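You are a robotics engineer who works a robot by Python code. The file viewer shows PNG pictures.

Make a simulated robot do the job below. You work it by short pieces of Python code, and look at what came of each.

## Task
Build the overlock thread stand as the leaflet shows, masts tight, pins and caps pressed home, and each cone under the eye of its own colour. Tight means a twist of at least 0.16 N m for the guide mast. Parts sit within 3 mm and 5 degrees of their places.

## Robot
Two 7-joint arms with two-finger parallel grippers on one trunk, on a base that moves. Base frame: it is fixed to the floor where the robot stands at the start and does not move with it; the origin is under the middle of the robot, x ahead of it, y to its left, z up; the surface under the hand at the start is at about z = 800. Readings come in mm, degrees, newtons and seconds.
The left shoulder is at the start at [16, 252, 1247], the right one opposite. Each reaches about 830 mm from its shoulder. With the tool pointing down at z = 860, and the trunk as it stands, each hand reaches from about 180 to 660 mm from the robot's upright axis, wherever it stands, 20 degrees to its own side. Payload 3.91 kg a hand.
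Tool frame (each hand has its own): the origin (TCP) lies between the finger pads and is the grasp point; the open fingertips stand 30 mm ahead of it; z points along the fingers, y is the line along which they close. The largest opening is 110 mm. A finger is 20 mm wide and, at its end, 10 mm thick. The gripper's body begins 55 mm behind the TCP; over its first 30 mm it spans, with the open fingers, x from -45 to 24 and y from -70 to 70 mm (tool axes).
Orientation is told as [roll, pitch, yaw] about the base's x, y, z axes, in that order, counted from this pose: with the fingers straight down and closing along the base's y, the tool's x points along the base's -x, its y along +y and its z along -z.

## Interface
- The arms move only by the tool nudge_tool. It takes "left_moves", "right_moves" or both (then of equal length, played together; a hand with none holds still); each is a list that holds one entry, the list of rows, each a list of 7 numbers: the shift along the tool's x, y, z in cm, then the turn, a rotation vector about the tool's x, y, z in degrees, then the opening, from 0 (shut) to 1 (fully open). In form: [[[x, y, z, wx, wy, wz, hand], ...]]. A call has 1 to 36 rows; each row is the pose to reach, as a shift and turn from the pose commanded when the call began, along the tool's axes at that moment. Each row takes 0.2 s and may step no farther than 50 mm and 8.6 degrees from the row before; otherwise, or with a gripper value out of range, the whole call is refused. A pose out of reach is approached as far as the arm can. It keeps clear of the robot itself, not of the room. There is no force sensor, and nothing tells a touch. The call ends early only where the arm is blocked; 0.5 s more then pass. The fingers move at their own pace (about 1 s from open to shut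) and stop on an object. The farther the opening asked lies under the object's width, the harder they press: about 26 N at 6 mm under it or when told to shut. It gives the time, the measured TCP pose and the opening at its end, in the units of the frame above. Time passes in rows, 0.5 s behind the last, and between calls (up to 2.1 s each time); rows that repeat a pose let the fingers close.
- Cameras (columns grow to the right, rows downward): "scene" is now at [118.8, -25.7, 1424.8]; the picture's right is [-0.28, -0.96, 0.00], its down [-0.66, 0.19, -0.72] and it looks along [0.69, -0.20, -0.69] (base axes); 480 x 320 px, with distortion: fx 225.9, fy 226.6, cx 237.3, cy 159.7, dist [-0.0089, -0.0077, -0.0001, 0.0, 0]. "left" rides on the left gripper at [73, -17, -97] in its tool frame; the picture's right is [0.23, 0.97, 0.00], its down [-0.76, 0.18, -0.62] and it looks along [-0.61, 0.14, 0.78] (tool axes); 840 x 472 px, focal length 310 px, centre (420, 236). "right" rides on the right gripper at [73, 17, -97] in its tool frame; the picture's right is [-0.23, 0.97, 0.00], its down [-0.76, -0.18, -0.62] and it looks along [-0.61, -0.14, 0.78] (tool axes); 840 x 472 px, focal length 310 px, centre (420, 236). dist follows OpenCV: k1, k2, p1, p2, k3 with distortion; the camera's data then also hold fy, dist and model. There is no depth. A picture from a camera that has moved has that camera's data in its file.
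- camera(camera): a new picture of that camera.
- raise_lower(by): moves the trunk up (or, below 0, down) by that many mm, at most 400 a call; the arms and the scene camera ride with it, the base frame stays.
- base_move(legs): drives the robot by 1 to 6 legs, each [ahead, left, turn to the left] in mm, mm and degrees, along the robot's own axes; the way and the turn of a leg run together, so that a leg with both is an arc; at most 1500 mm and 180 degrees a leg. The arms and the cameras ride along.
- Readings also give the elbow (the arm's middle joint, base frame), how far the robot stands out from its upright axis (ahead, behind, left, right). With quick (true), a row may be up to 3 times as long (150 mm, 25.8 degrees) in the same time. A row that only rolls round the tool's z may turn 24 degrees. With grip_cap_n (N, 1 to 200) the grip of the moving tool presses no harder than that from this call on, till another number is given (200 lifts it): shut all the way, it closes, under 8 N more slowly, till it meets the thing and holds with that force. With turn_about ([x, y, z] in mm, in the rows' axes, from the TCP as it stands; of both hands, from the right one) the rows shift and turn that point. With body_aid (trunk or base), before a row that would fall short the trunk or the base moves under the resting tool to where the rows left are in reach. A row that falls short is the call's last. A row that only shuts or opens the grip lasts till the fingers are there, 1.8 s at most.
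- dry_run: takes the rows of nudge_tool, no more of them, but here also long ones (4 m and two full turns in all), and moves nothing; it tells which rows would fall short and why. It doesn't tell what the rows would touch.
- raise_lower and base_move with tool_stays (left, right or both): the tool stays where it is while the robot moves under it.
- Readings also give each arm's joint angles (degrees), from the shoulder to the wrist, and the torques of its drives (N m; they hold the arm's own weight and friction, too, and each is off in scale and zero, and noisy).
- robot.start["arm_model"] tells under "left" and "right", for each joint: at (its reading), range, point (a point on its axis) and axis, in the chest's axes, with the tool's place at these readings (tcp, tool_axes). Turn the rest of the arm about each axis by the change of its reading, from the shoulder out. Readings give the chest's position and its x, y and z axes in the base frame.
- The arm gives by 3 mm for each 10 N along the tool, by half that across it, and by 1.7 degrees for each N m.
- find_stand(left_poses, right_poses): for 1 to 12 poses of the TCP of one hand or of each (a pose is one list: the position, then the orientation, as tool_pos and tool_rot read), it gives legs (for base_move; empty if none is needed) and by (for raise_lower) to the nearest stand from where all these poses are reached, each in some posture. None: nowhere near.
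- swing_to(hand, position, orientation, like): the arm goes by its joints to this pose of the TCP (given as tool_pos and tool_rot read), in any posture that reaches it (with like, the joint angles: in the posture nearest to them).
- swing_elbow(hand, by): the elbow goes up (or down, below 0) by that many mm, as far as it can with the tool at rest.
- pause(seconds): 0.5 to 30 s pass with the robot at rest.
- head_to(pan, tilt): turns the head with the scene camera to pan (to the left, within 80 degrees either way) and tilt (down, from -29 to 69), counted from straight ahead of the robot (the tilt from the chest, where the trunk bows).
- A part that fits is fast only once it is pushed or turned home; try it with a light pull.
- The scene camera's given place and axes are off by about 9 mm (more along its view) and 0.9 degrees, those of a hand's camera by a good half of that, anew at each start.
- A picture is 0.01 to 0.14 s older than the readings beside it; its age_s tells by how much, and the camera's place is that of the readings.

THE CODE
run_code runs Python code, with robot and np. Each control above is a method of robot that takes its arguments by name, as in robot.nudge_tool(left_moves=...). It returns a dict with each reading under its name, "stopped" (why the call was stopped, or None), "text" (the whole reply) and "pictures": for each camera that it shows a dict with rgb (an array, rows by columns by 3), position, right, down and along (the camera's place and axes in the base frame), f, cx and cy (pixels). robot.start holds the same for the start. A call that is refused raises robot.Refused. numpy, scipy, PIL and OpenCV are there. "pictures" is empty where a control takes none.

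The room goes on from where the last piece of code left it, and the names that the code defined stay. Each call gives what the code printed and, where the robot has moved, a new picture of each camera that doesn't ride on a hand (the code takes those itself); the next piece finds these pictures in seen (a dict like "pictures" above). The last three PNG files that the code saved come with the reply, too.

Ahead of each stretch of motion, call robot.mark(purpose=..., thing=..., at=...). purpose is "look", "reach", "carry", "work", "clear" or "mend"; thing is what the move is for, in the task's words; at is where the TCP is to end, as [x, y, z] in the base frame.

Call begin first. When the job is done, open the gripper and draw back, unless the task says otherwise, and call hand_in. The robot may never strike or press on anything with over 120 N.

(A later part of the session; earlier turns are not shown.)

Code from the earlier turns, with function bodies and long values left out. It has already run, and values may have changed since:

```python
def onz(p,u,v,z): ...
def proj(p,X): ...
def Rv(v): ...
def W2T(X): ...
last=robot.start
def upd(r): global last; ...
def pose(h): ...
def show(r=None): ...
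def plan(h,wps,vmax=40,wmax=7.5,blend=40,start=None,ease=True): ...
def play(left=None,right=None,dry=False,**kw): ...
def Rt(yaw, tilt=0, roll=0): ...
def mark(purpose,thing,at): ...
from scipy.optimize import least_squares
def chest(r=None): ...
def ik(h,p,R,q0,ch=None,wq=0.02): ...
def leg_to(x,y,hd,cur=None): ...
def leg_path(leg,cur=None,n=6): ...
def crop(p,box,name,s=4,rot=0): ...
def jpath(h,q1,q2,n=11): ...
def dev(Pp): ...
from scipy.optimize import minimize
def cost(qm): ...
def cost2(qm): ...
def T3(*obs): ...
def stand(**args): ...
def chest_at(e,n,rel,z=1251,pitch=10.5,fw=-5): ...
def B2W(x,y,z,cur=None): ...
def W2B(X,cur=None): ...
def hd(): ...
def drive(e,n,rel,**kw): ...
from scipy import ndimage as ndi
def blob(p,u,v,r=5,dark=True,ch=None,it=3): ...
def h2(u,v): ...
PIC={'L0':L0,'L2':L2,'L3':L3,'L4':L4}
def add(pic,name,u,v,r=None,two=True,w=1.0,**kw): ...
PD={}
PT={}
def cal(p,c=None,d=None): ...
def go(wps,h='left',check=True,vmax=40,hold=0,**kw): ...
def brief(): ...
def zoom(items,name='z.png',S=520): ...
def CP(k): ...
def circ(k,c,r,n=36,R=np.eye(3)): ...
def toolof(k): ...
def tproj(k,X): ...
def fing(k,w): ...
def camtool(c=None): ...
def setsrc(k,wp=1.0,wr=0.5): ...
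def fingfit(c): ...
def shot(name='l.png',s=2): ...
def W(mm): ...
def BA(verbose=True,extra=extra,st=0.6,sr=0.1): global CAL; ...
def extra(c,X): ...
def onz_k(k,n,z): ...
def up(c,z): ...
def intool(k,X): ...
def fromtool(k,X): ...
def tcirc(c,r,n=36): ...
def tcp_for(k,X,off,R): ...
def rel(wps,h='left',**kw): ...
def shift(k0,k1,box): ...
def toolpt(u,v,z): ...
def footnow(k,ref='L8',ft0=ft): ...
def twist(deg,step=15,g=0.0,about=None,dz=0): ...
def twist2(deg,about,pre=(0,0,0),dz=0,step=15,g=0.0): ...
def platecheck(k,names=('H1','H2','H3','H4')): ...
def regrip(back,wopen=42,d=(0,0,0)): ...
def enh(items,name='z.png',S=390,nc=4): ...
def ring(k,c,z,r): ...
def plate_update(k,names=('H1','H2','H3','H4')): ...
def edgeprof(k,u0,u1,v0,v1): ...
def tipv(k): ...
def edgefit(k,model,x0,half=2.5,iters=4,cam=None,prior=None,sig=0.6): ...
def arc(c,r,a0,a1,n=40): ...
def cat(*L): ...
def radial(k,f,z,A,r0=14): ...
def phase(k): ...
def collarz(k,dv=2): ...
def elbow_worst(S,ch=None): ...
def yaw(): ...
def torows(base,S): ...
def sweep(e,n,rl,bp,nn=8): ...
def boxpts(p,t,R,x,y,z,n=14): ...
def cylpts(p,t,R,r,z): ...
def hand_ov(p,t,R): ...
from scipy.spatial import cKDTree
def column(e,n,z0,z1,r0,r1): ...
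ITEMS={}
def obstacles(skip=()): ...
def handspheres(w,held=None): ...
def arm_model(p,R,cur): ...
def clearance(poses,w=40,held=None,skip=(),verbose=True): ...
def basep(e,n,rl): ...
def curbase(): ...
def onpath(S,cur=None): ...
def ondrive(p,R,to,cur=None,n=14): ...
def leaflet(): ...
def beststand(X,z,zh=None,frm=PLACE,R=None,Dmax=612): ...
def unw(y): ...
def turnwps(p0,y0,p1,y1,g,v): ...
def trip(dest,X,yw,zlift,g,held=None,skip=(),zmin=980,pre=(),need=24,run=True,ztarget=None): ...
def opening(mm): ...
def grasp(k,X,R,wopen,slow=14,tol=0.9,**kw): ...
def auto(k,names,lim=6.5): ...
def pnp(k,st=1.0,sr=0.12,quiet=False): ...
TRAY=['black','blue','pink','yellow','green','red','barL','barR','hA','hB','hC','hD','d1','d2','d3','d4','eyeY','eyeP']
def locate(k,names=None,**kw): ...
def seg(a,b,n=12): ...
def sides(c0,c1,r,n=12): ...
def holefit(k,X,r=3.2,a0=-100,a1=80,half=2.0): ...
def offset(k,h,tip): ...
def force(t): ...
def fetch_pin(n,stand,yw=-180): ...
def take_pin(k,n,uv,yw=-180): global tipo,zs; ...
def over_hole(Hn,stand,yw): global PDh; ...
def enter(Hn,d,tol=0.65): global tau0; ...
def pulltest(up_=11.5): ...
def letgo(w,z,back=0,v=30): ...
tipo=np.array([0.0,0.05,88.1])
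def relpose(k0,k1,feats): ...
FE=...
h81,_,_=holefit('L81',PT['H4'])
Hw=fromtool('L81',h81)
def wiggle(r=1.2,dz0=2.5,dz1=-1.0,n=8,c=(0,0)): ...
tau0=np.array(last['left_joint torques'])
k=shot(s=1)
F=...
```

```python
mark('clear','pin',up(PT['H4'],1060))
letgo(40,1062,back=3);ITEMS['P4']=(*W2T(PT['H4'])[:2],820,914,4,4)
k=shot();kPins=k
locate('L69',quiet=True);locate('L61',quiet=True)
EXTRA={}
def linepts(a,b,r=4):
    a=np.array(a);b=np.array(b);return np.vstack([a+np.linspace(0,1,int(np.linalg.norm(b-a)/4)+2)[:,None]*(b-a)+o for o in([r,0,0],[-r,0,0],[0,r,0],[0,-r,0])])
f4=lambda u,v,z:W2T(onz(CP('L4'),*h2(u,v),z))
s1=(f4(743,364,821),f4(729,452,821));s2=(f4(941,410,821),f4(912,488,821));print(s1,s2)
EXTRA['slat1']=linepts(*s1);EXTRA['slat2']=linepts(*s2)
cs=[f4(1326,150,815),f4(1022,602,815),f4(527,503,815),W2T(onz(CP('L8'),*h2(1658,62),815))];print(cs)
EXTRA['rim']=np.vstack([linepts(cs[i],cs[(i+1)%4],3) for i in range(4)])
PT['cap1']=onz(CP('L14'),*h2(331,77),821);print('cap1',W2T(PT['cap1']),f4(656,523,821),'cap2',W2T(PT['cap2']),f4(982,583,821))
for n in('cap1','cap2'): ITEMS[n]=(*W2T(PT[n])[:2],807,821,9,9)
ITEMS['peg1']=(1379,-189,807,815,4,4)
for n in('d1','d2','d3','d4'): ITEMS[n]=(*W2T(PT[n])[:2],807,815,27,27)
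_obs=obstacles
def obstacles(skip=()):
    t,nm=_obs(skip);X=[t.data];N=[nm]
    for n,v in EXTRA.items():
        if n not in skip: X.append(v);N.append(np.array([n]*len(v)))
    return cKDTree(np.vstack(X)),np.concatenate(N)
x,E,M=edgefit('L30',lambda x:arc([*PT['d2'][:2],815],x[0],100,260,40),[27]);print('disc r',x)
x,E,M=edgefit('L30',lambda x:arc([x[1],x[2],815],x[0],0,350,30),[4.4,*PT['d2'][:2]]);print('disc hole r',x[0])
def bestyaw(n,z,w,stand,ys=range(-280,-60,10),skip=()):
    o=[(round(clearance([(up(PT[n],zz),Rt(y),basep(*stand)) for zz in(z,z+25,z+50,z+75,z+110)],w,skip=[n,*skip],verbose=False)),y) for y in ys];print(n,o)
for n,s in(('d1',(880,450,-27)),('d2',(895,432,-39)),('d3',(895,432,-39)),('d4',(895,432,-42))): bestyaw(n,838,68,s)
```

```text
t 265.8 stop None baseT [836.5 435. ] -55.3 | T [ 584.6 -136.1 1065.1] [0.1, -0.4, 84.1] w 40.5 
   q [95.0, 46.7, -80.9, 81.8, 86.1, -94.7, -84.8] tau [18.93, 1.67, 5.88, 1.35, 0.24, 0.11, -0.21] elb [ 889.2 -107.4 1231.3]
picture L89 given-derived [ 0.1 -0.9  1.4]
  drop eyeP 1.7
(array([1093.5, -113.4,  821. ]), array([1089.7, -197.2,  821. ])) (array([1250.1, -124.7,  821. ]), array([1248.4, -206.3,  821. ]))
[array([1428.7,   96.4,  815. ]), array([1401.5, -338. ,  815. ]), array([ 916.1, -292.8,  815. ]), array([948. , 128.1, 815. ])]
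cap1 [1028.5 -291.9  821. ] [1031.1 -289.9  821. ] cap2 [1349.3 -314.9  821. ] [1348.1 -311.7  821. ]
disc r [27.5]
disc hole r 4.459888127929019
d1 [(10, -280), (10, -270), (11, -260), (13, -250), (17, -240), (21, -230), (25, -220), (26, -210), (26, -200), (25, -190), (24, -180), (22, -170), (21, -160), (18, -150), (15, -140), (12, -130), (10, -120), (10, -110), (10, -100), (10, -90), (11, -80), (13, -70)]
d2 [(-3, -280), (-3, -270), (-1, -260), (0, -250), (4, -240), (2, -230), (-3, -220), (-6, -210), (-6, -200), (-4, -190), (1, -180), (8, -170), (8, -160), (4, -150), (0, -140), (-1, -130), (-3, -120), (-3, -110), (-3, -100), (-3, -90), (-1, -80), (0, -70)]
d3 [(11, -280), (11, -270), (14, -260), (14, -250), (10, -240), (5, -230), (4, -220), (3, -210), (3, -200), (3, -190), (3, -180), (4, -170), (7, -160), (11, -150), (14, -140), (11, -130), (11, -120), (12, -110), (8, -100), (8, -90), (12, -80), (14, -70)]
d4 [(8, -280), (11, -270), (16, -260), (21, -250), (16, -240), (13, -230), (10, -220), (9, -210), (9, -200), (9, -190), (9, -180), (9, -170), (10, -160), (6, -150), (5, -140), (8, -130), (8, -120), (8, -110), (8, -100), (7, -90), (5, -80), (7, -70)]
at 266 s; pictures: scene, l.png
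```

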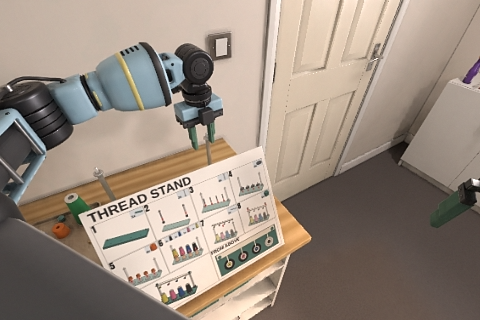

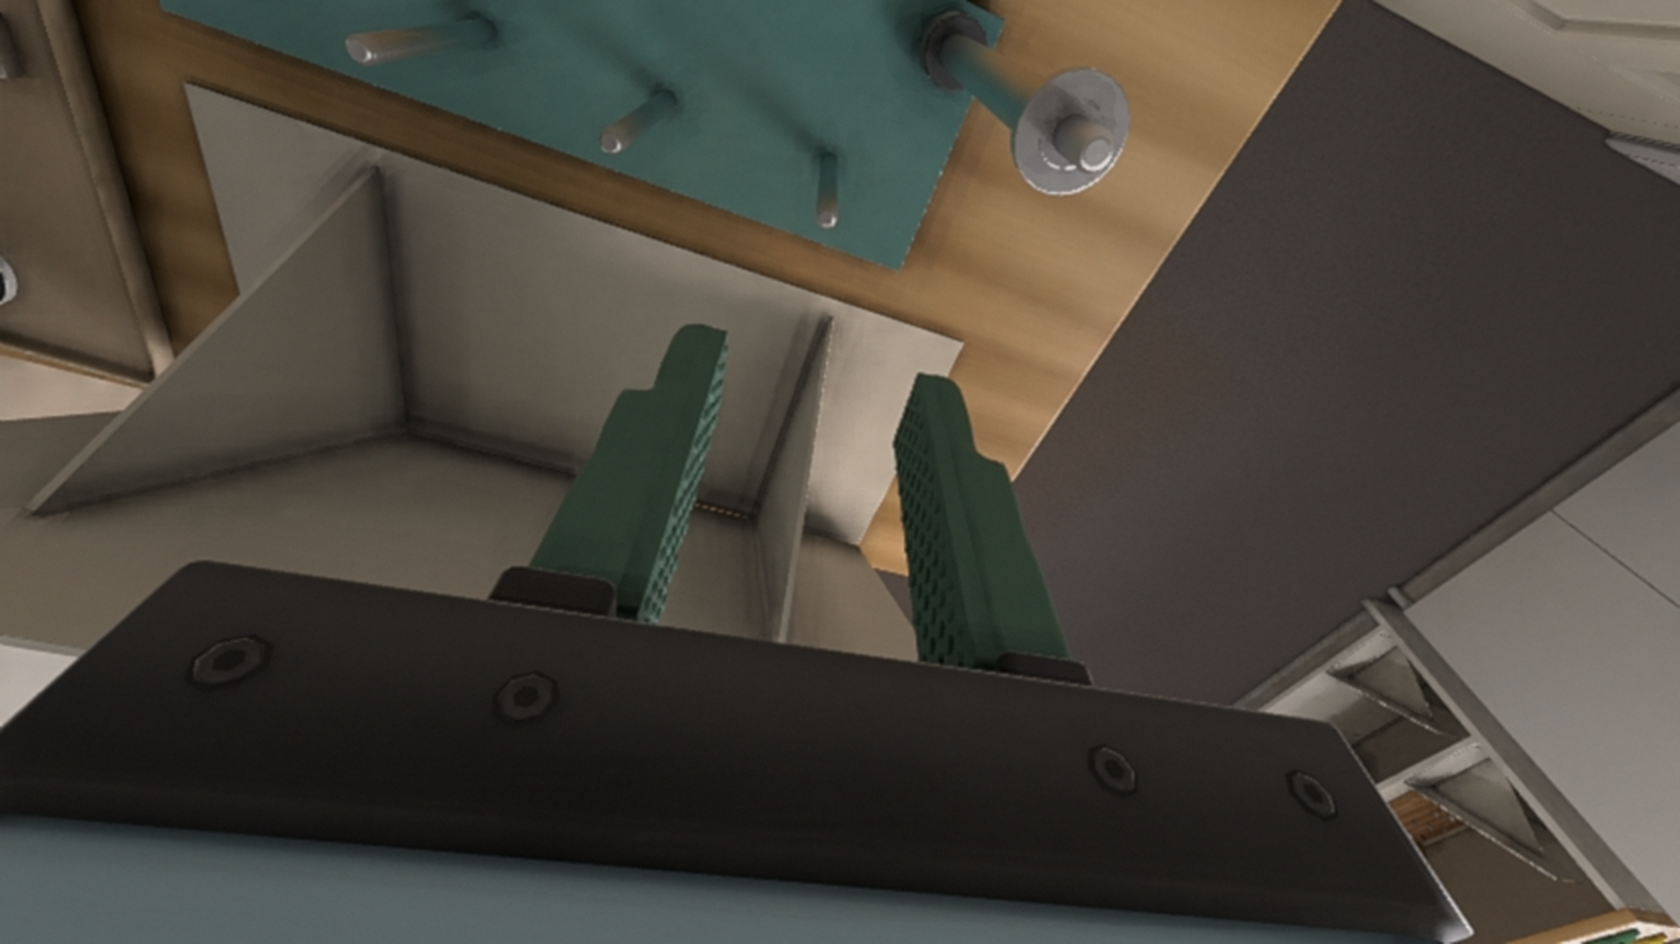

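```python
ZP=913.8
def pintop(k,X,z=None,half=3.5,r=4.05):
    z=z or ZP;p=CP(k);d=np.array(X)[:2]-p['position'][:2];a=np.degrees(np.arctan2(d[1],d[0]));d/=np.linalg.norm(d);o=np.array([-d[1],d[0],0])*r
    def mod(x):
        c=np.array([x[0],x[1],z-1.3]);return cat(arc(c,r,a-80,a+80,20),seg(c+o-[0,0,2],c+o-[0,0,16],6),seg(c-o-[0,0,2],c-o-[0,0,16],6))
    best=None
    for dx in(-1.2,0,1.2):
        for dy in(-1.2,0,1.2):
            x,E,M=edgefit(k,mod,np.array(X)[:2]+[dx,dy],half=2.2,iters=3)
            sc=np.sum(np.exp(-(np.min(np.linalg.norm(M[:,None]-E[None],axis=2),1)/0.5)**2))
            if best is None or sc>best[0]: best=(sc,x,E,M)
    return np.r_[best[1],z],best[2],best[3],best[0]
its=[]
for kk,hs in(('L89',('H4','H3','H2')),('L81',('H3',)),('L68',('H2',)),('L60',('H1',))):
    for h_ in hs:
        X,E,M,sc=pintop(kk,PT[h_]);print(kk,h_,W2T(X-PT[h_]),round(sc));its.append((kk,*proj(CP(kk),X),14,[E,M]))
zoom(its,S=400)
for n,s in(('d2',(895,432,-39)),('d3',(895,432,-39))): bestyaw(n,838,65,s,range(-280,20,10))
clearance([(up(PT['d2'],zz),Rt(-50),basep(895,432,-39)) for zz in(838,860,890,920)],65,skip=['d2'])
clearance([(up(PT['d3'],zz),Rt(-255),basep(895,432,-39)) for zz in(838,860,890,920)],65,skip=['d3'])
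clearance([(up(PT['d4'],zz),Rt(-250),basep(895,432,-42)) for zz in(838,860,890,920)],65,skip=['d4'])
```

```text
L89 H4 [-0.2  0.9 94.1] 24
L89 H3 [-0.3  1.3 94.2] 18
L89 H2 [ 1.2  2.2 94.2] 24
L81 H3 [-1.6  0.4 94.2] 12
L68 H2 [ 0.6  0.6 94.2] 22
L60 H1 [-1.1  0.7 94.3] 13
d2 [(-2, -280), (-2, -270), (-1, -260), (1, -250), (5, -240), (2, -230), (-3, -220), (-6, -210), (-6, -200), (-4, -190), (1, -180), (8, -170), (9, -160), (5, -150), (1, -140), (-1, -130), (-2, -120), (-2, -110), (-2, -100), (-2, -90), (-1, -80), (1, -70), (5, -60), (9, -50), (8, -40), (6, -30), (4, -20), (5, -10), (5, 0), (5, 10)]
d3 [(11, -280), (11, -270), (14, -260), (15, -250), (11, -240), (5, -230), (5, -220), (4, -210), (4, -200), (4, -190), (4, -180), (6, -170), (8, -160), (12, -150), (14, -140), (11, -130), (11, -120), (13, -110), (8, -100), (8, -90), (12, -80), (15, -70), (11, -60), (7, -50), (5, -40), (4, -30), (4, -20), (4, -10), (4, 0), (6, 10)]
clear [('finger/rim', 9), ('finger/cap2', 11), ('body/red', 12), ('finger/red', 17), ('cam/red', 27)] reach 607 631 q2 79 86
clear [('body/red', 17), ('finger/rim', 17), ('finger/red', 22), ('cam/red', 26), ('neck/red', 50)] reach 559 585 q2 76 80
clear [('finger/rim', 21), ('finger/hD', 24), ('finger/d3', 30), ('body/pink', 31), ('body-/pink', 36)] reach 525 552 q2 77 80
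at 266 s; pictures: z.png
```

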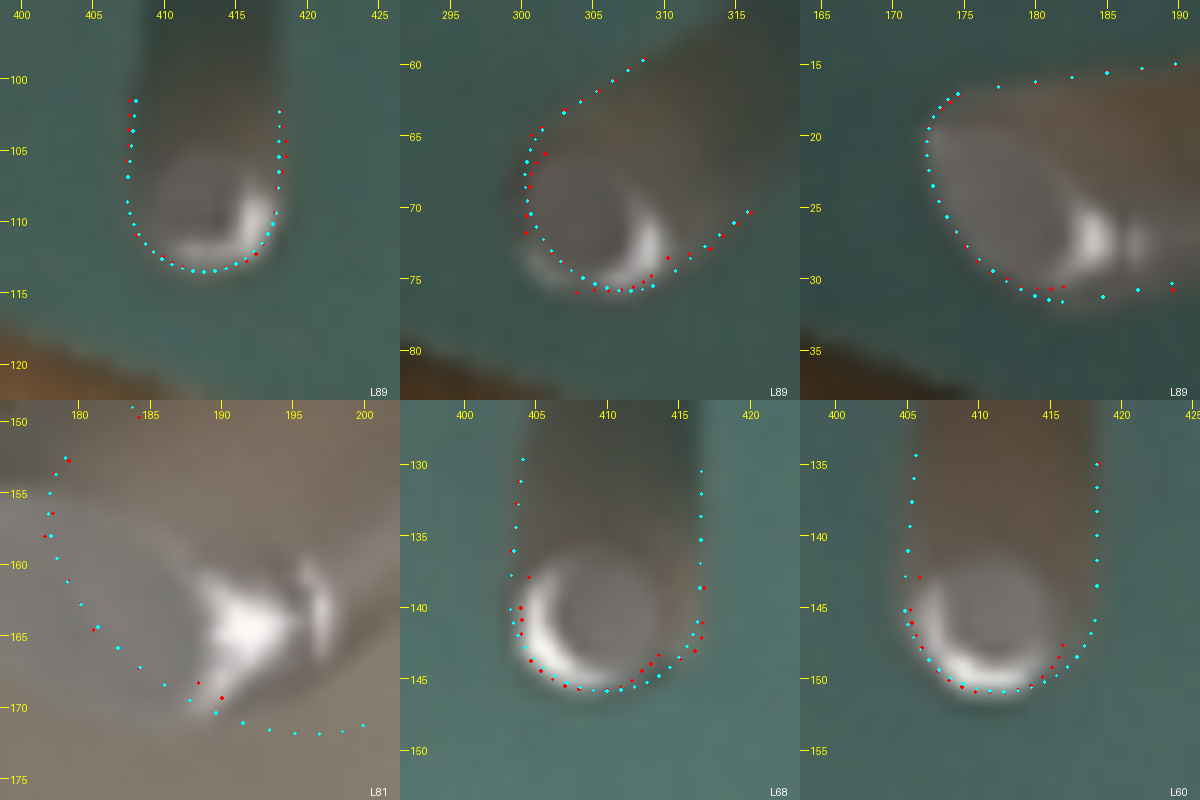

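```python
def fetch(n,thing,stand,yw,zg,w,zh):
    mark('reach',thing,up(PT[n],zg))
    trip(stand,PT[n],yw,pose('left')[0][2]+1,W(w),zmin=1000)
    R=Rt(yw);wps=[(up(PT[n],zh+20),R,W(w),40),(up(PT[n],zh),R,W(w),10)]
    c=clearance(onpath(plan('left',wps+[(up(PT[n],zg),R,W(w),10)])),w,skip=[n])
    if c<5: raise RuntimeError('tight')
    go(wps);k=shot();locate(k);print(n,'in tool',intool(k,PT[n]));return k
k=fetch('d4','disc',(895,432,-42),-250,839,66,885)
```

```text
transit z 1066 T [ 882.3 -280.1 1066. ] yaw -276 -263
clear [('finger/sL', 26), ('finger/sR', 43), ('cam/backwall', 63), ('body-/leaflet', 91), ('body/sL', 93)] reach 487 517 q2 45 82
t 268.1 stop None baseT [836.4 435. ] -55.3 | T [ 879.8 -280.9 1066.1] [0.1, 0.1, 96.4] w 66.1 
   q [89.1, 86.9, -76.7, 87.5, 89.2, -91.8, -106.5] tau [9.34, 4.09, 5.9, 1.02, 0.07, 0.09, -0.23] elb [1116.9  -85.2 1246.2]
t 269.9 stop None baseT [893.4 428.6] -42.1 | T [1102.4 -253.2 1067. ] [0.1, 0.2, 109.9] w 66.1 
   q [89.1, 86.8, -76.8, 87.6, 89.1, -91.9, -106.4] tau [9.65, 4.05, 5.93, 0.66, 0.15, 0.17, -0.21] elb [1285.5   -7.6 1244.6]
clear [('finger/rim', 21), ('finger/hD', 23), ('finger/d3', 30), ('body/pink', 32), ('body-/pink', 36)] reach 502 549 q2 78 83
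t 271.8 stop None baseT [893.5 428.6] -42.1 | T [1104.3 -254.2  884.8] [-0.1, 0.1, 109.9] w 66.1 
   q [70.2, 79.5, -85.1, 78.2, 89.6, -64.8, -108.4] tau [10.34, 9.34, 4.83, 0.56, 0.06, 0.26, -0.23] elb [1259.8  -24.2 1206.4]
picture L90 given-derived [ 1.  -0.3  0.7]
pnp L90 ['d4', 'eyeY'] [-0.66, -0.13, 0.58, -0.01, 0.05, -0.15] maxres 0.08
d4 in tool [-0.8 -0.9 70.2]
at 272 s; pictures: scene, l.png
```

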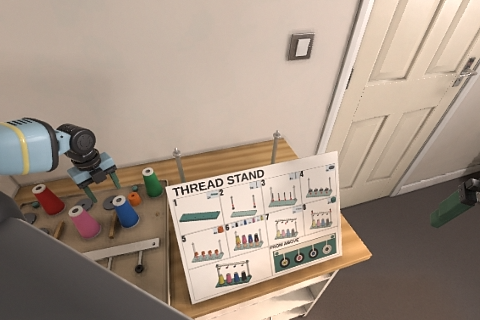

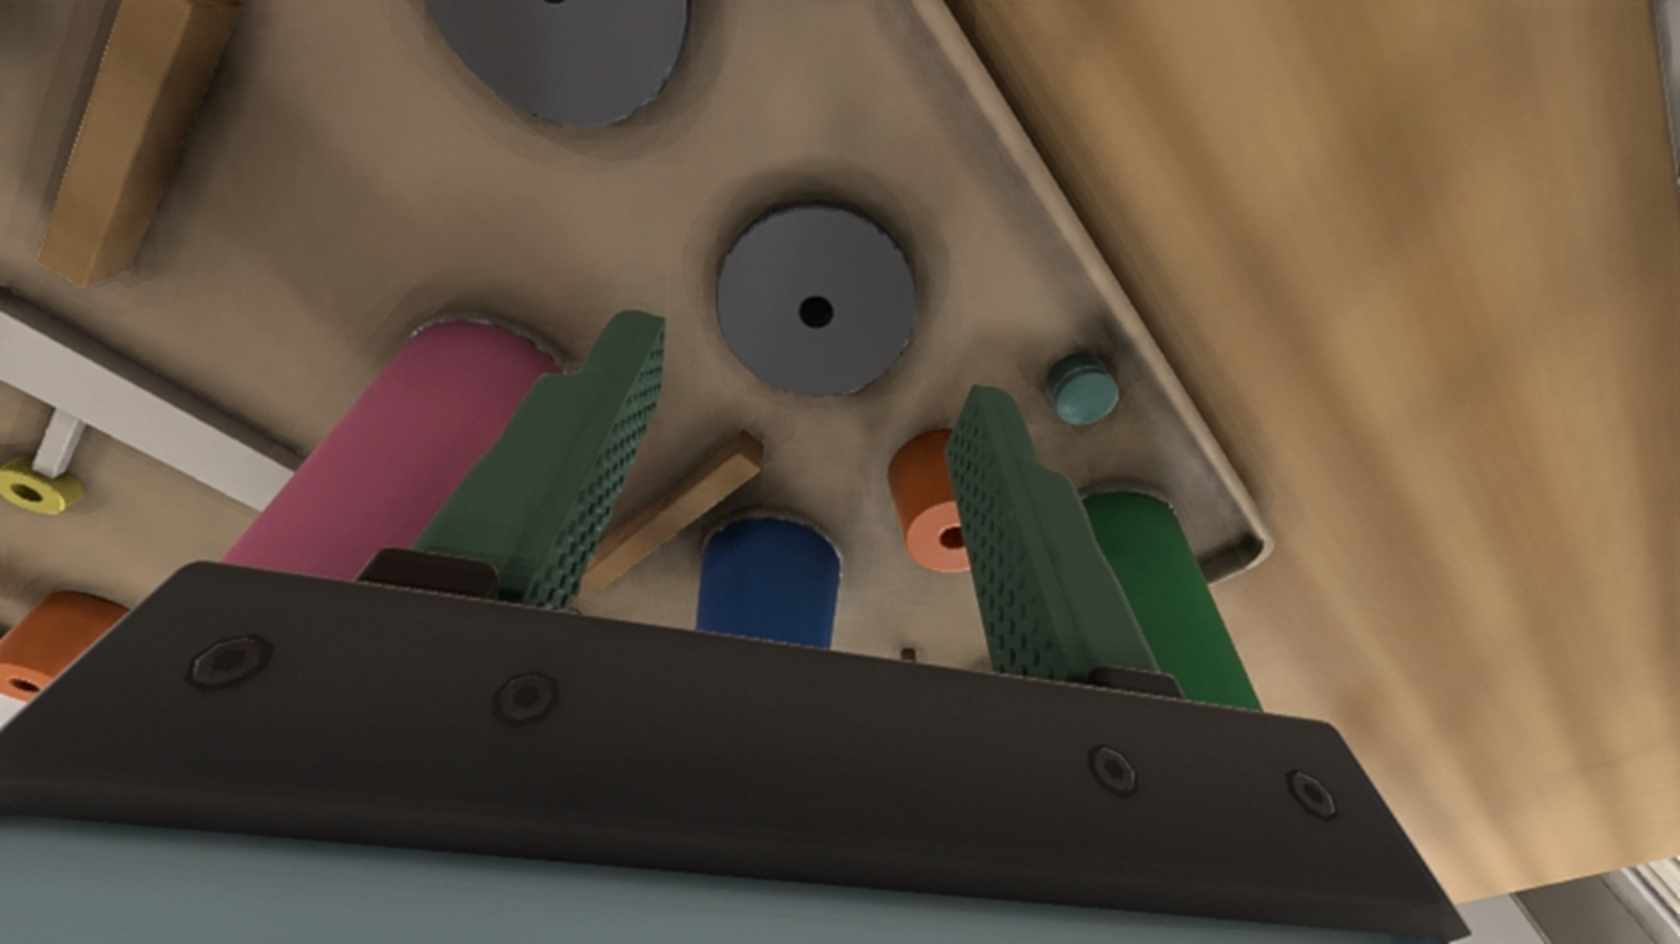

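```python
import inspect
print(k, TRAY)
print(brief())
```

```text
L90 ['black', 'blue', 'pink', 'yellow', 'green', 'red', 'barL', 'barR', 'hA', 'hB', 'hC', 'hD', 'd1', 'd2', 'd3', 'd4', 'eyeY', 'eyeP']
t 271.8 stop None baseT [893.5 428.6] -42.1 | T [1104.3 -254.2  884.8] [-0.1, 0.1, 109.9] w 66.1 
   q [70.2, 79.5, -85.1, 78.2, 89.6, -64.8, -108.4] tau [10.34, 9.34, 4.83, 0.56, 0.06, 0.26, -0.23] elb [1259.8  -24.2 1206.4]
None
at 272 s; pictures: none, as the robot has not moved
```

```python
shot_prev=k
zoom([(k,*proj(CP(k),PT['d4']),70,[circ(k,PT['d4'],27.5),circ(k,PT['d4'],4.45)])])
print({n:np.round(v,1) for n,v in ITEMS.items()})
```

```text
{'black': array([1039.1,   73.2,  807. ,  912. ,   27. ,   18. ]), 'blue': array([1043.1, -162.8,  807. ,  912. ,   27. ,   18. ]), 'pink': array([1155.9, -159.2,  807. ,  912. ,   27. ,   18. ]), 'yellow': array([1359. ,  -13.1,  807. ,  912. ,   27. ,   18. ]), 'red': array([1282.1, -283.4,  807. ,  912. ,   27. ,   18. ]), 'green': array([ 962.4, -260.5,  807. ,  912. ,   27. ,   18. ]), 'hA': array([1146.4,   87.9,  807. ,  839. ,   19. ,   16. ]), 'hB': array([1226.4,   71.3,  807. ,  839. ,   19. ,   16. ]), 'hC': array([1379.8, -126.7,  807. ,  839. ,   19. ,   16. ]), 'hD': array([1029.1, -237.9,  807. ,  839. ,   19. ,   16. ]), 'P1': array([ 824.6, -141. ,  820. ,  914. ,    4. ,    4. ]), 'P2': array([ 744.6, -139.7,  820. ,  914. ,    4. ,    4. ]), 'P3': array([ 664.6, -138.4,  820. ,  914. ,    4. ,    4. ]), 'P4': array([ 584.8, -137.2,  820. ,  914. ,    4. ,    4. ]), 'cap1': array([1028.5, -291.9,  807. ,  821. ,    9. ,    9. ]), 'cap2': array([1349.3, -314.9,  807. ,  821. ,    9. ,    9. ]), 'peg1': array([1379, -189,  807,  815,    4,    4]), 'd1': array([1307.6, -182.8,  807. ,  815. ,   27. ,   27.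 ]), 'd2': array([1363.1, -257.7,  807. ,  815. ,   27. ,   27. ]), 'd3': array([1193.9, -268.3,  807. ,  815. ,   27. ,   27. ]), 'd4': array([1104.1, -253.4,  807. ,  815. ,   27. ,   27. ])}
at 272 s; pictures: z.png
```

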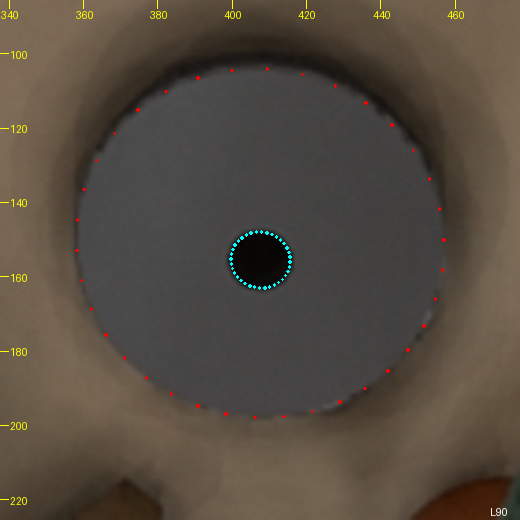

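```python
grasp(k,up(PT['d4'],838.6),Rt(-250),66)
k1=shot()
hz=815-838.6
print(intool(k1,PT['d4']))
```

```text
t 273.3 stop None baseT [893.5 428.6] -42.1 | T [1106.5 -253.8  838.9] [0.0, 0.1, 109.9] w 66.1 
   q [69.0, 75.9, -90.4, 73.2, 91.6, -58.1, -110.1] tau [10.75, 8.84, 4.43, 0.53, 0.04, 0.15, -0.14] elb [1248.2  -26.2 1188.9]
off in tool [-1.4  1.1  0.9]
t 274.7 stop None baseT [893.5 428.6] -42.1 | T [1104.2 -252.5  837.9] [0.0, 0.1, 109.9] w 53.5 
   q [68.8, 75.7, -90.3, 73.3, 91.5, -58.1, -109.8] tau [10.54, 9.29, 4.09, -0.25, 0.13, 0.16, -0.3] elb [1248.2  -26.2 1188.9]
picture L91 given-derived [ 3.  -0.7  0.4]
[ 0.7  0.5 22.7]
at 275 s; pictures: scene, l.png
```

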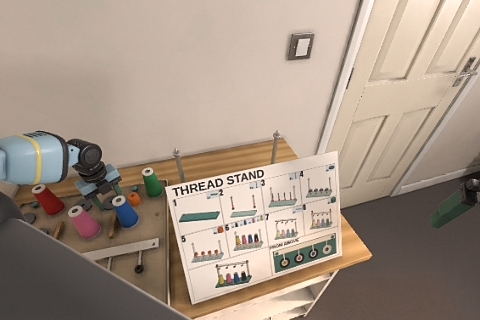

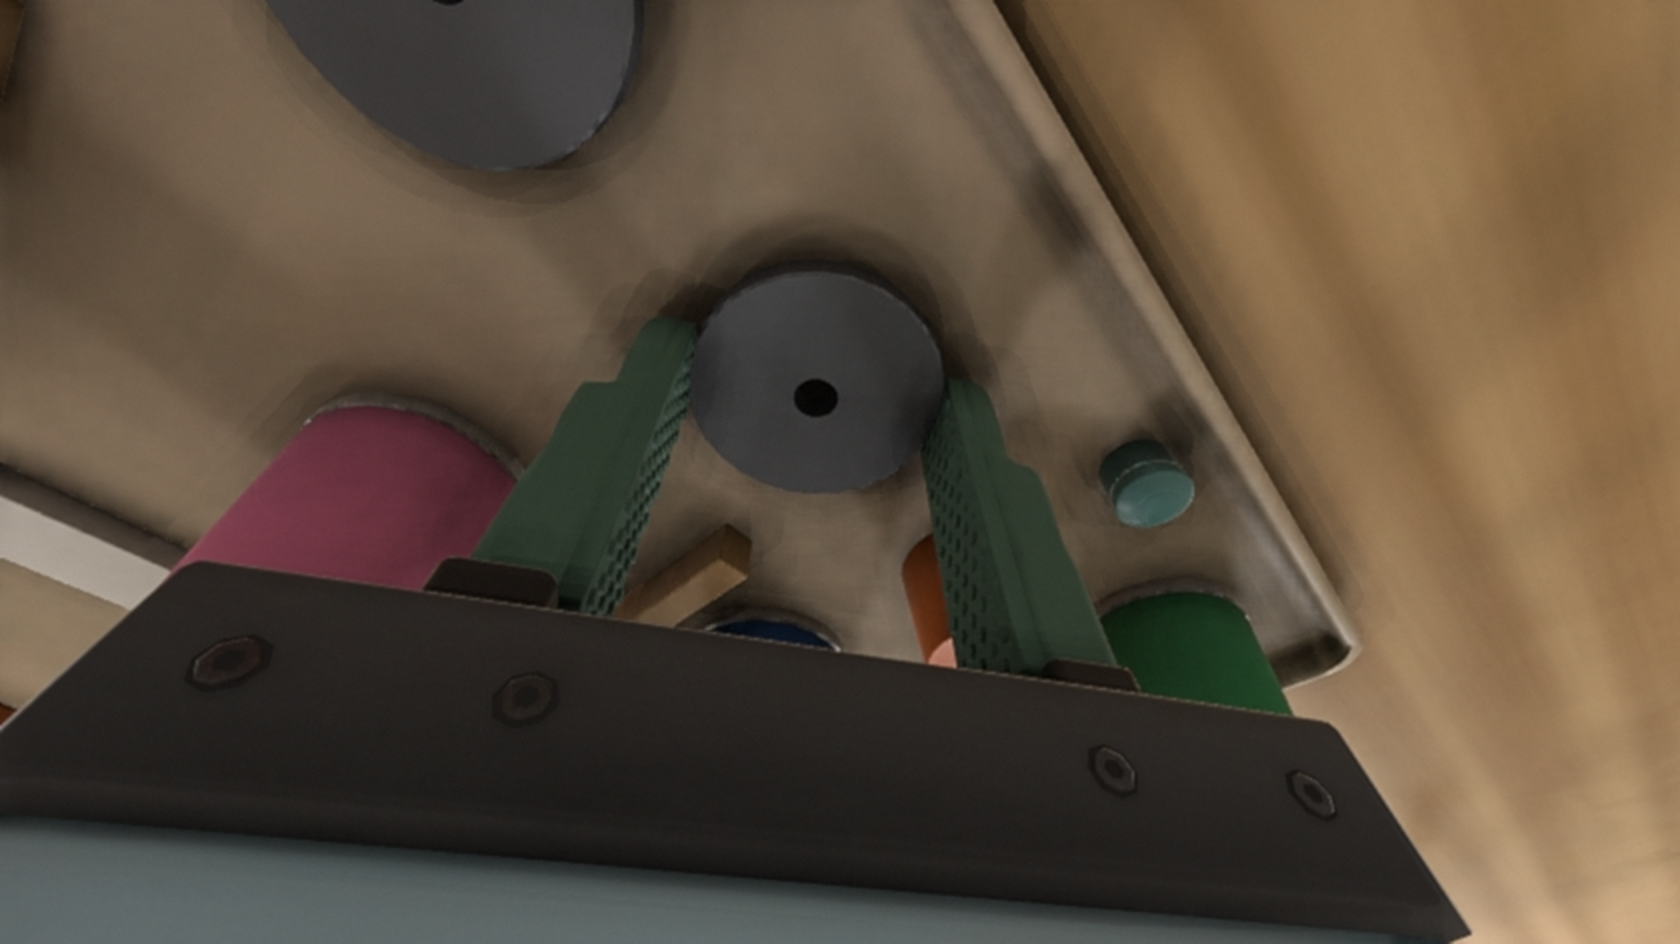

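```python
def discfit(k,z0=22.7,R=27.5,rh=4.45):
    ct=camtool()
    def mod(x):
        c=[x[0],x[1],x[2]];return cat(arc(c,rh,0,350,36),arc(c,R,115,245,30))
    x,E,M=edgefit(k,mod,[0.3,0.2,z0],half=3,cam=ct,prior=lambda y:[(y[2]-z0)/0.7])
    return x,E,M
hd,E,M=discfit(k1);print(hd)
x2,E2,M2=edgefit(k1,lambda x:arc([x[0],x[1],22.7],x[2],0,350,36),[.3,.2,4.45],cam=camtool());print(x2)
zoom([(k1,408,190,70,[E,M,tcirc(hd,27.5)]),(k1,408,199,16,[E2,M2])])
del ITEMS['d4'];TRAY.remove('d4')
trip((835,432,-56),PT['H4'],-276,930,0.0,held=(22,31,28,28),zmin=1025,run=False)
```

```text
[ 1.7 -0.2 21.9]
[ 0.9 -0.1  4.8]
transit z 1115 T [ 787.4 -184.  1115. ] yaw -250 -262
clear [('held/sL', 17), ('finger/sL', 28), ('held/blue', 54), ('finger/pink', 57), ('finger/green', 69)] reach 482 519 q2 44 81
at 275 s; pictures: z.png
```

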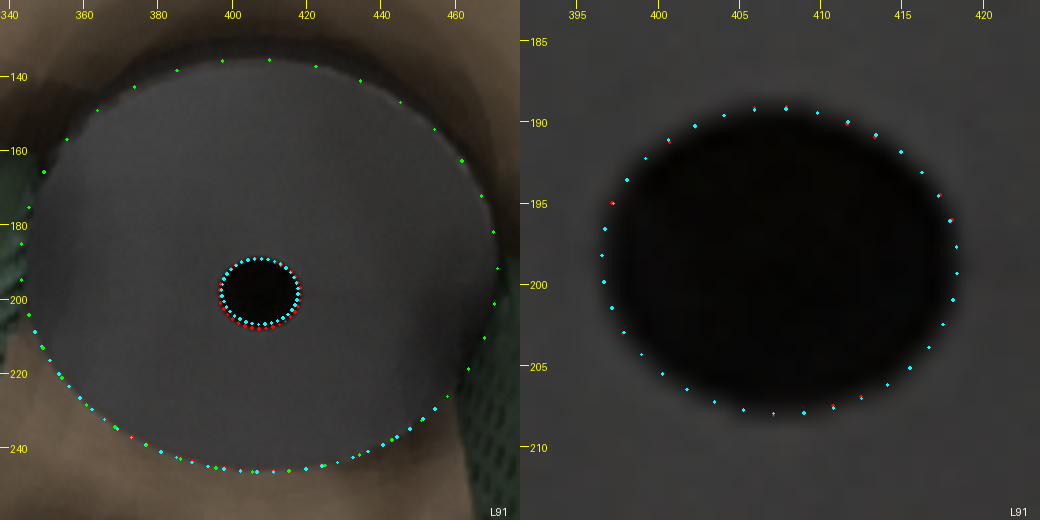

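```python
hd,E,M=discfit(k1,rh=4.8);print(hd)
mark('carry','grey disc onto the right-hand pin',up(PT['H4'],863))
trip((835,432,-56),PT['H4'],-276,930,0.0,held=(22,31,28,28),zmin=1025)
R=Rt(-276)
wps=[(up(PT['H4'],1055),R,0.0,40),(up(PT['H4'],1035),R,0.0,10)]
clearance(onpath(plan('left',wps+[(up(PT['H4'],863),R,0.0,20)])),55,(22,31,28,28),skip=['P4'])
go(wps);k=shot()
```

```text
[ 0.7 -0.1 23.2]
transit z 1115 T [ 787.4 -184.  1115. ] yaw -250 -262
clear [('held/sL', 17), ('finger/sL', 28), ('held/blue', 54), ('finger/pink', 57), ('finger/green', 69)] reach 482 519 q2 44 81
t 278.0 stop None baseT [893.5 428.6] -42.1 | T [ 787.3 -183.8 1114.8] [0.0, 0.1, 98.3] w 53.5 
   q [98.0, 46.9, -76.3, 82.2, 86.6, -101.5, -83.9] tau [18.83, 1.5, 6.03, 1.6, 0.23, 0.15, -0.24] elb [1075.5  -84.8 1245.9]
t 279.7 stop None baseT [833.5 431.7] -56.0 | T [ 580.7 -134.5 1117. ] [0.1, 0.1, 83.9] w 53.5 
   q [98.0, 46.9, -76.3, 82.3, 86.7, -101.5, -83.9] tau [19.43, 1.28, 5.73, 1.27, 0.15, 0.03, -0.25] elb [ 882.4 -109.7 1242.6]
clear [('wrist/sR', 17), ('body/P3', 21), ('body/sR', 21), ('neck/sR', 22), ('cam/sR', 27)] reach 515 551 q2 40 44
t 281.1 stop None baseT [833.4 431.7] -56.0 | T [ 584.9 -137.  1033.5] [0.1, 0.1, 83.9] w 53.5 
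   q [89.6, 48.3, -77.6, 83.7, 82.4, -93.4, -84.3] tau [18.49, 2.13, 5.57, 1.48, 0.09, 0.26, -0.27] elb [ 891.5 -108.7 1209.2]
picture L92 given-derived [ 0.7 -0.3  0.5]
at 281 s; pictures: scene, l.png
```

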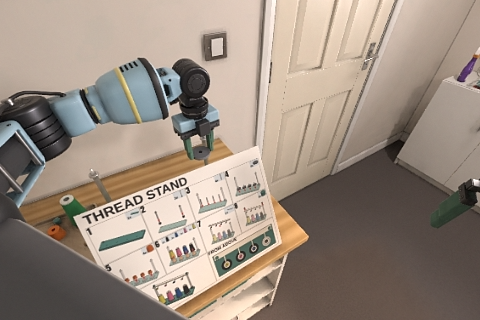

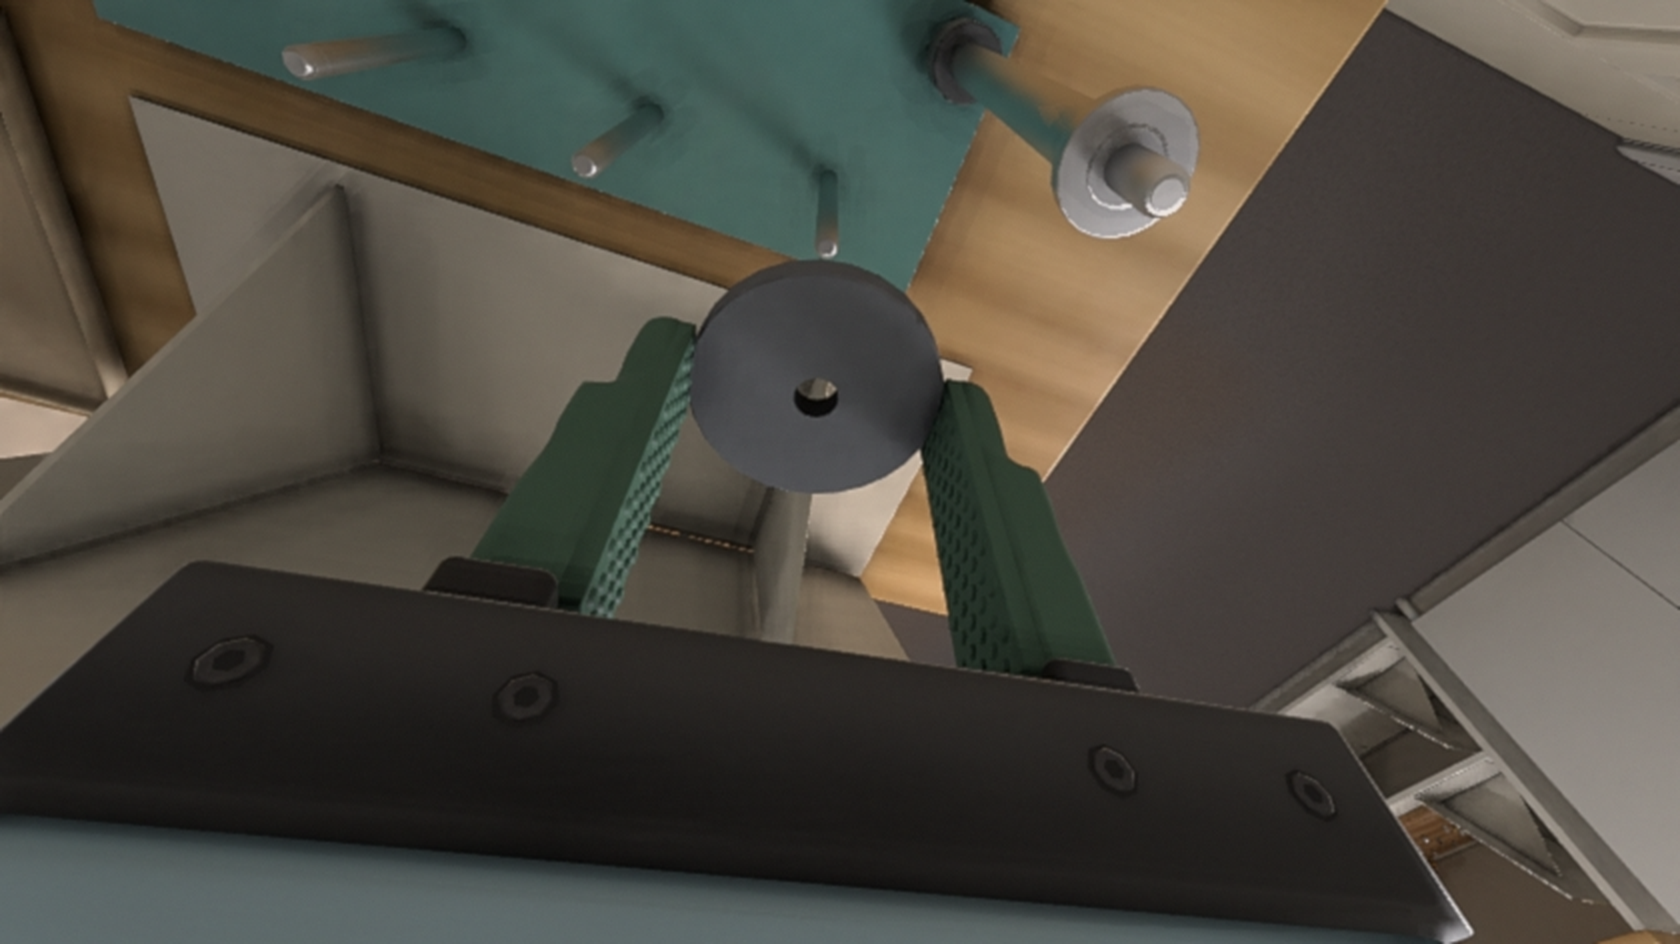

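```python
print({n:np.round(W2T(v),1) for n,v in PT.items() if n[0] in 'HPs' or n[0] in 'tT'})
its=[]
for n,uv in (('H4',(827,246)),('H3',(585,165)),('H2',(298,62))):
    X0=onz(CP(k),*h2(*uv),ZP)
    X,E,M,sc=pintop(k,X0);print(n,W2T(X),W2T(X-PT[n]),sc,intool(k,X));its.append((k,*h2(*uv),14,[E,M,circ(k,X,2.75,16)]))
zoom(its)
```

```text
{'H3': array([ 664.6, -138.4,  819.6]), 'H1': array([ 824.6, -141. ,  819.5]), 'H2': array([ 744.6, -139.7,  819.6]), 'H4': array([ 584.8, -137.2,  819.7]), 'sL': array([ 859.8, -203.5,  819.6]), 'sR': array([ 547.6, -198.6,  819.7])}
H4 [ 584.2 -138.1  913.8] [-0.5 -0.9 94.1] 18.196044681279787 [  0.8   0.5 119.7]
H3 [ 664.5 -138.5  913.8] [-0.  -0.1 94.2] 21.93109481999094 [  8.4 -79.4 119.6]
H2 [ 744.8 -139.7  913.8] [ 0.2  0.  94.2] 23.16429399521265 [  16.9 -159.2  119.5]
at 281 s; pictures: z.png
```

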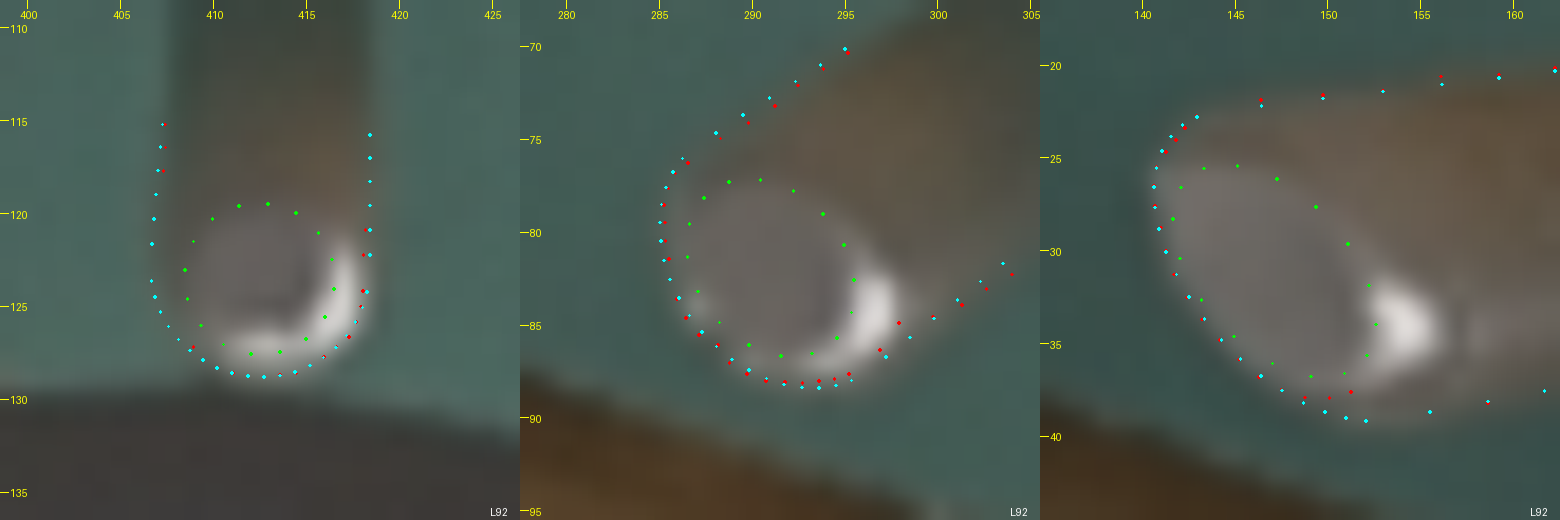

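```python
k0=k
PT['T4']=pintop(k,onz(CP(k),*h2(827,246),ZP))[0];PT['T3']=pintop(k,onz(CP(k),*h2(585,165),ZP))[0];PT['T2']=pintop(k,onz(CP(k),*h2(298,62),ZP))[0]
R=Rt(-276);hb=np.array([hd[0],hd[1],31.0])
c=tcp_for(k,PT['T4'],hb,R);print(W2T(c))
go([(c+[0,0,22],R,0.0,28),(c+[0,0,6],R,0.0,6)])
k=shot()
```

```text
[ 584.1 -137.5  944.8]
t 282.8 stop None baseT [833.4 431.7] -56.0 | T [ 582.4 -137.   950.1] [0.1, 0.1, 83.9] w 53.5 
   q [82.7, 46.6, -80.9, 80.1, 78.7, -84.0, -85.6] tau [18.42, 3.71, 5.36, 1.9, 0.15, 0.2, -0.18] elb [ 888.4 -103.8 1176.4]
picture L93 given-derived [ 2.2  0.8 -0.3]
at 283 s; pictures: scene, l.png
```

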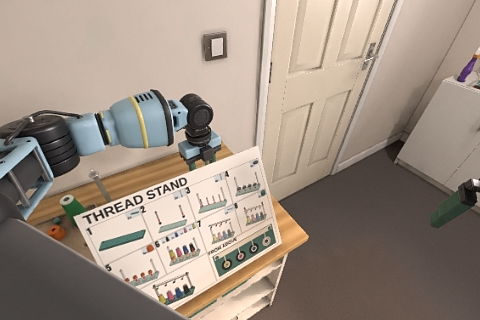

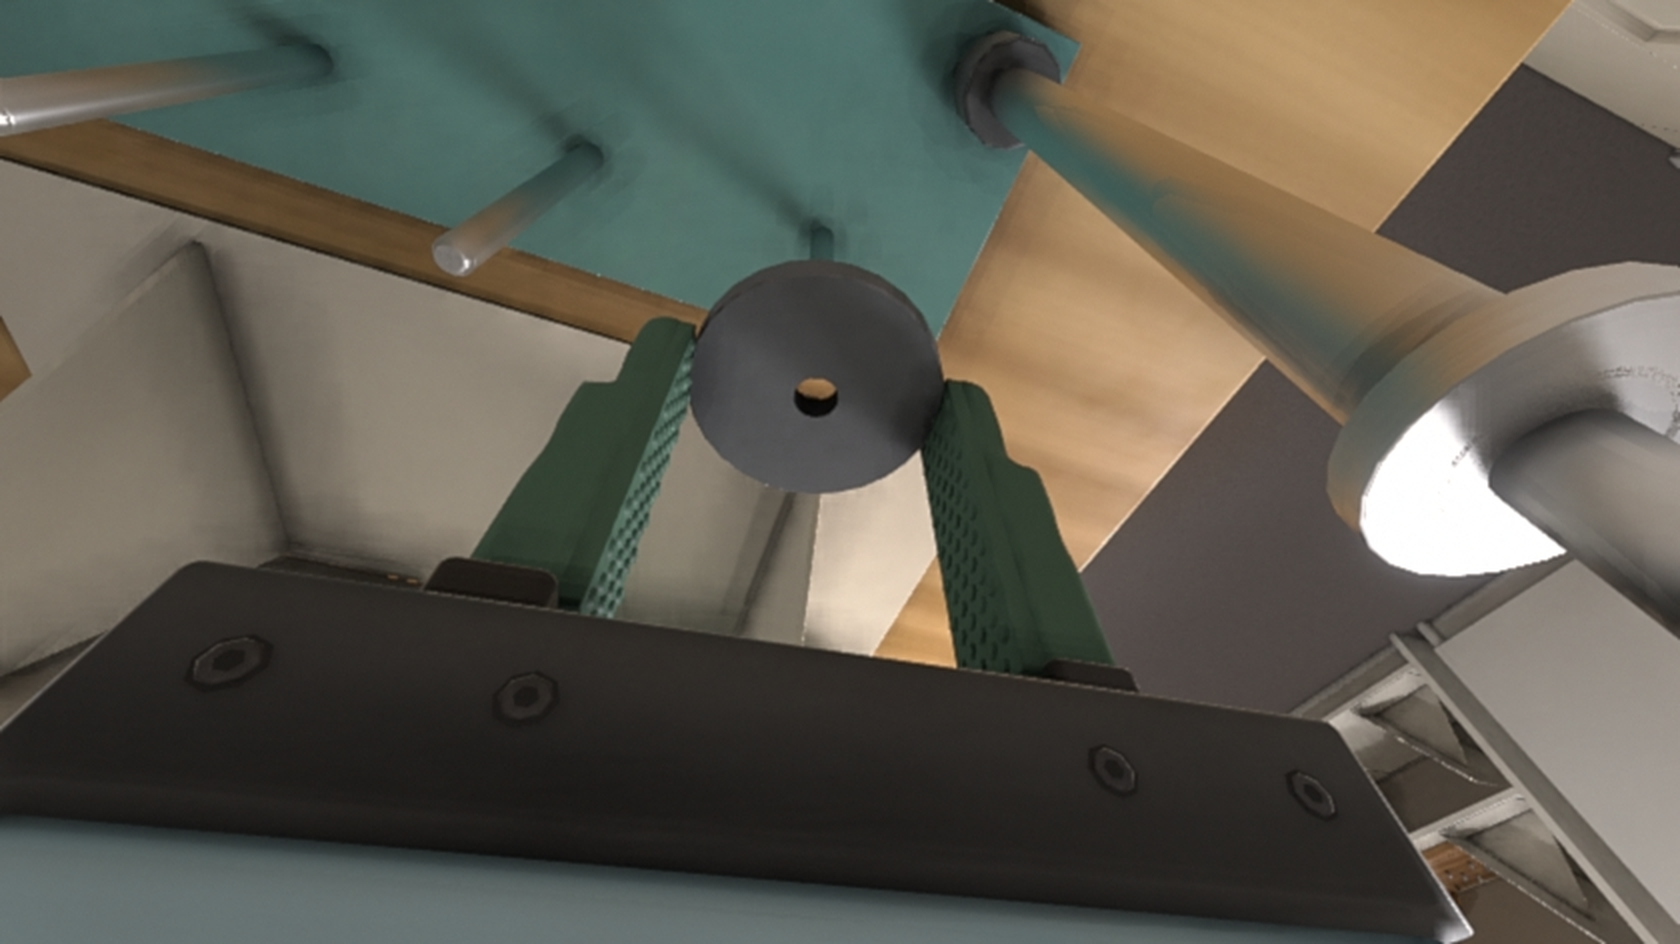

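```python
X,E,M,sc=pintop(k,onz(CP(k),*h2(455,256),ZP));print('P3 now - before',W2T(X-PT['T3']),sc)
fe=[(*proj(CP(k0),PT['T3']),ZP,8),(*h2(1018,24),819.6,6),(*h2(945,60),826,12),(*proj(CP(k0),PT['H3']),821,8),(*proj(CP(k0),PT['H2']),821,8),(*proj(CP(k0),PT['H4']),821,7)]
relpose(k0,k,fe)
print('T4 in tool',intool(k,PT['T4']),'offset',offset(k,intool(k,PT['T4']),hb))
X2,E2,M2,sc=pintop(k,PT['T3']);print('P3 now - before',W2T(X2-PT['T3']),sc)
zoom([(k,*h2(455,256),16,[E2,M2]),(k,*h2(820,235),16,[circ(k,PT['H4'],4.1)]),(k,*h2(1000,85),45,[circ(k,PT['sR'],14)])])
```

```text
P3 now - before [-1.7  0.7  0. ] 22.94761894481361
relpose L93 6 [1.34, -0.75, 0.09, -0.08, -0.09, 0.13] res 1.31
T4 in tool [ 0.6 -0.3 36.4] offset [ 0.2  0.1 -5.4]
P3 now - before [-0.1  0.3  0. ] 22.935609331478254
at 283 s; pictures: z.png
```

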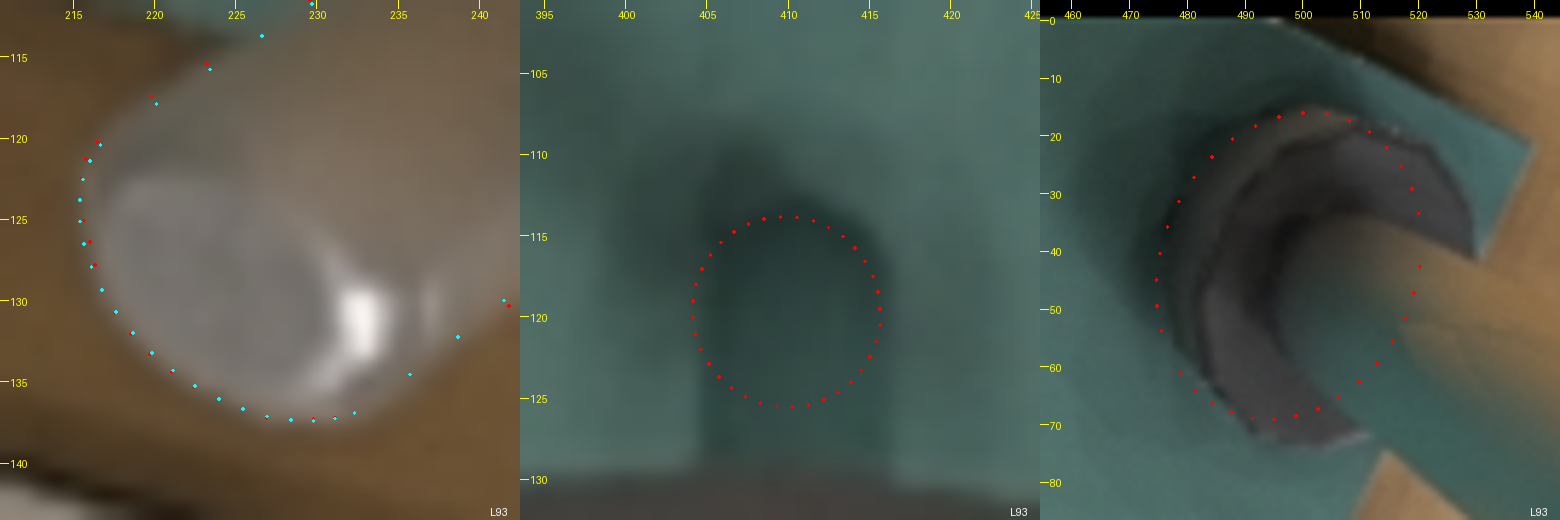

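```python
tau0=np.array(last['left_joint torques']) if 'left_joint torques' in last else None
print([q for q in last.keys()])
```

```text
['stopped', 'text', 'time', 'left_tool_pos', 'left_tool_rot', 'left_width', 'left_joint angles', 'left_joint torques', 'left_elbow', 'right_tool_pos', 'right_tool_rot', 'right_width', 'right_joint angles', 'right_joint torques', 'right_elbow', "left joints allow a turn about the tool's z of", 'trunk travel left (down, up)', 'robot x, y, heading', 'stands out', 'chest position', 'chest axes', 'head pan, tilt', 'pictures']
at 283 s; pictures: none, as the robot has not moved
```

```python
def T0():
    global tau0;tau0=np.array(last['left_joint torques'])
T0()
rel([((0.15,0.05,-3),0.0,3),((0.15,0.05,-10),0.0,3.5)])
print(force(tau0));k=shot('z0.png',1);zoom([(k,408,190,70)])
```

```text
t 284.2 stop None baseT [833.4 431.7] -56.0 | T [ 582.5 -137.7  939.9] [0.1, 0.1, 83.9] w 53.5 
   q [81.8, 46.1, -81.1, 79.0, 78.2, -83.0, -86.1] tau [18.94, 3.64, 5.03, 2.19, 0.09, 0.23, -0.2] elb [ 886.1 -101.  1169.9]
[-0.2 -0.1  0.4]
picture L94 given-derived [ 0.1 -1.4  1. ]
at 284 s; pictures: scene, z0.png, z.png
```

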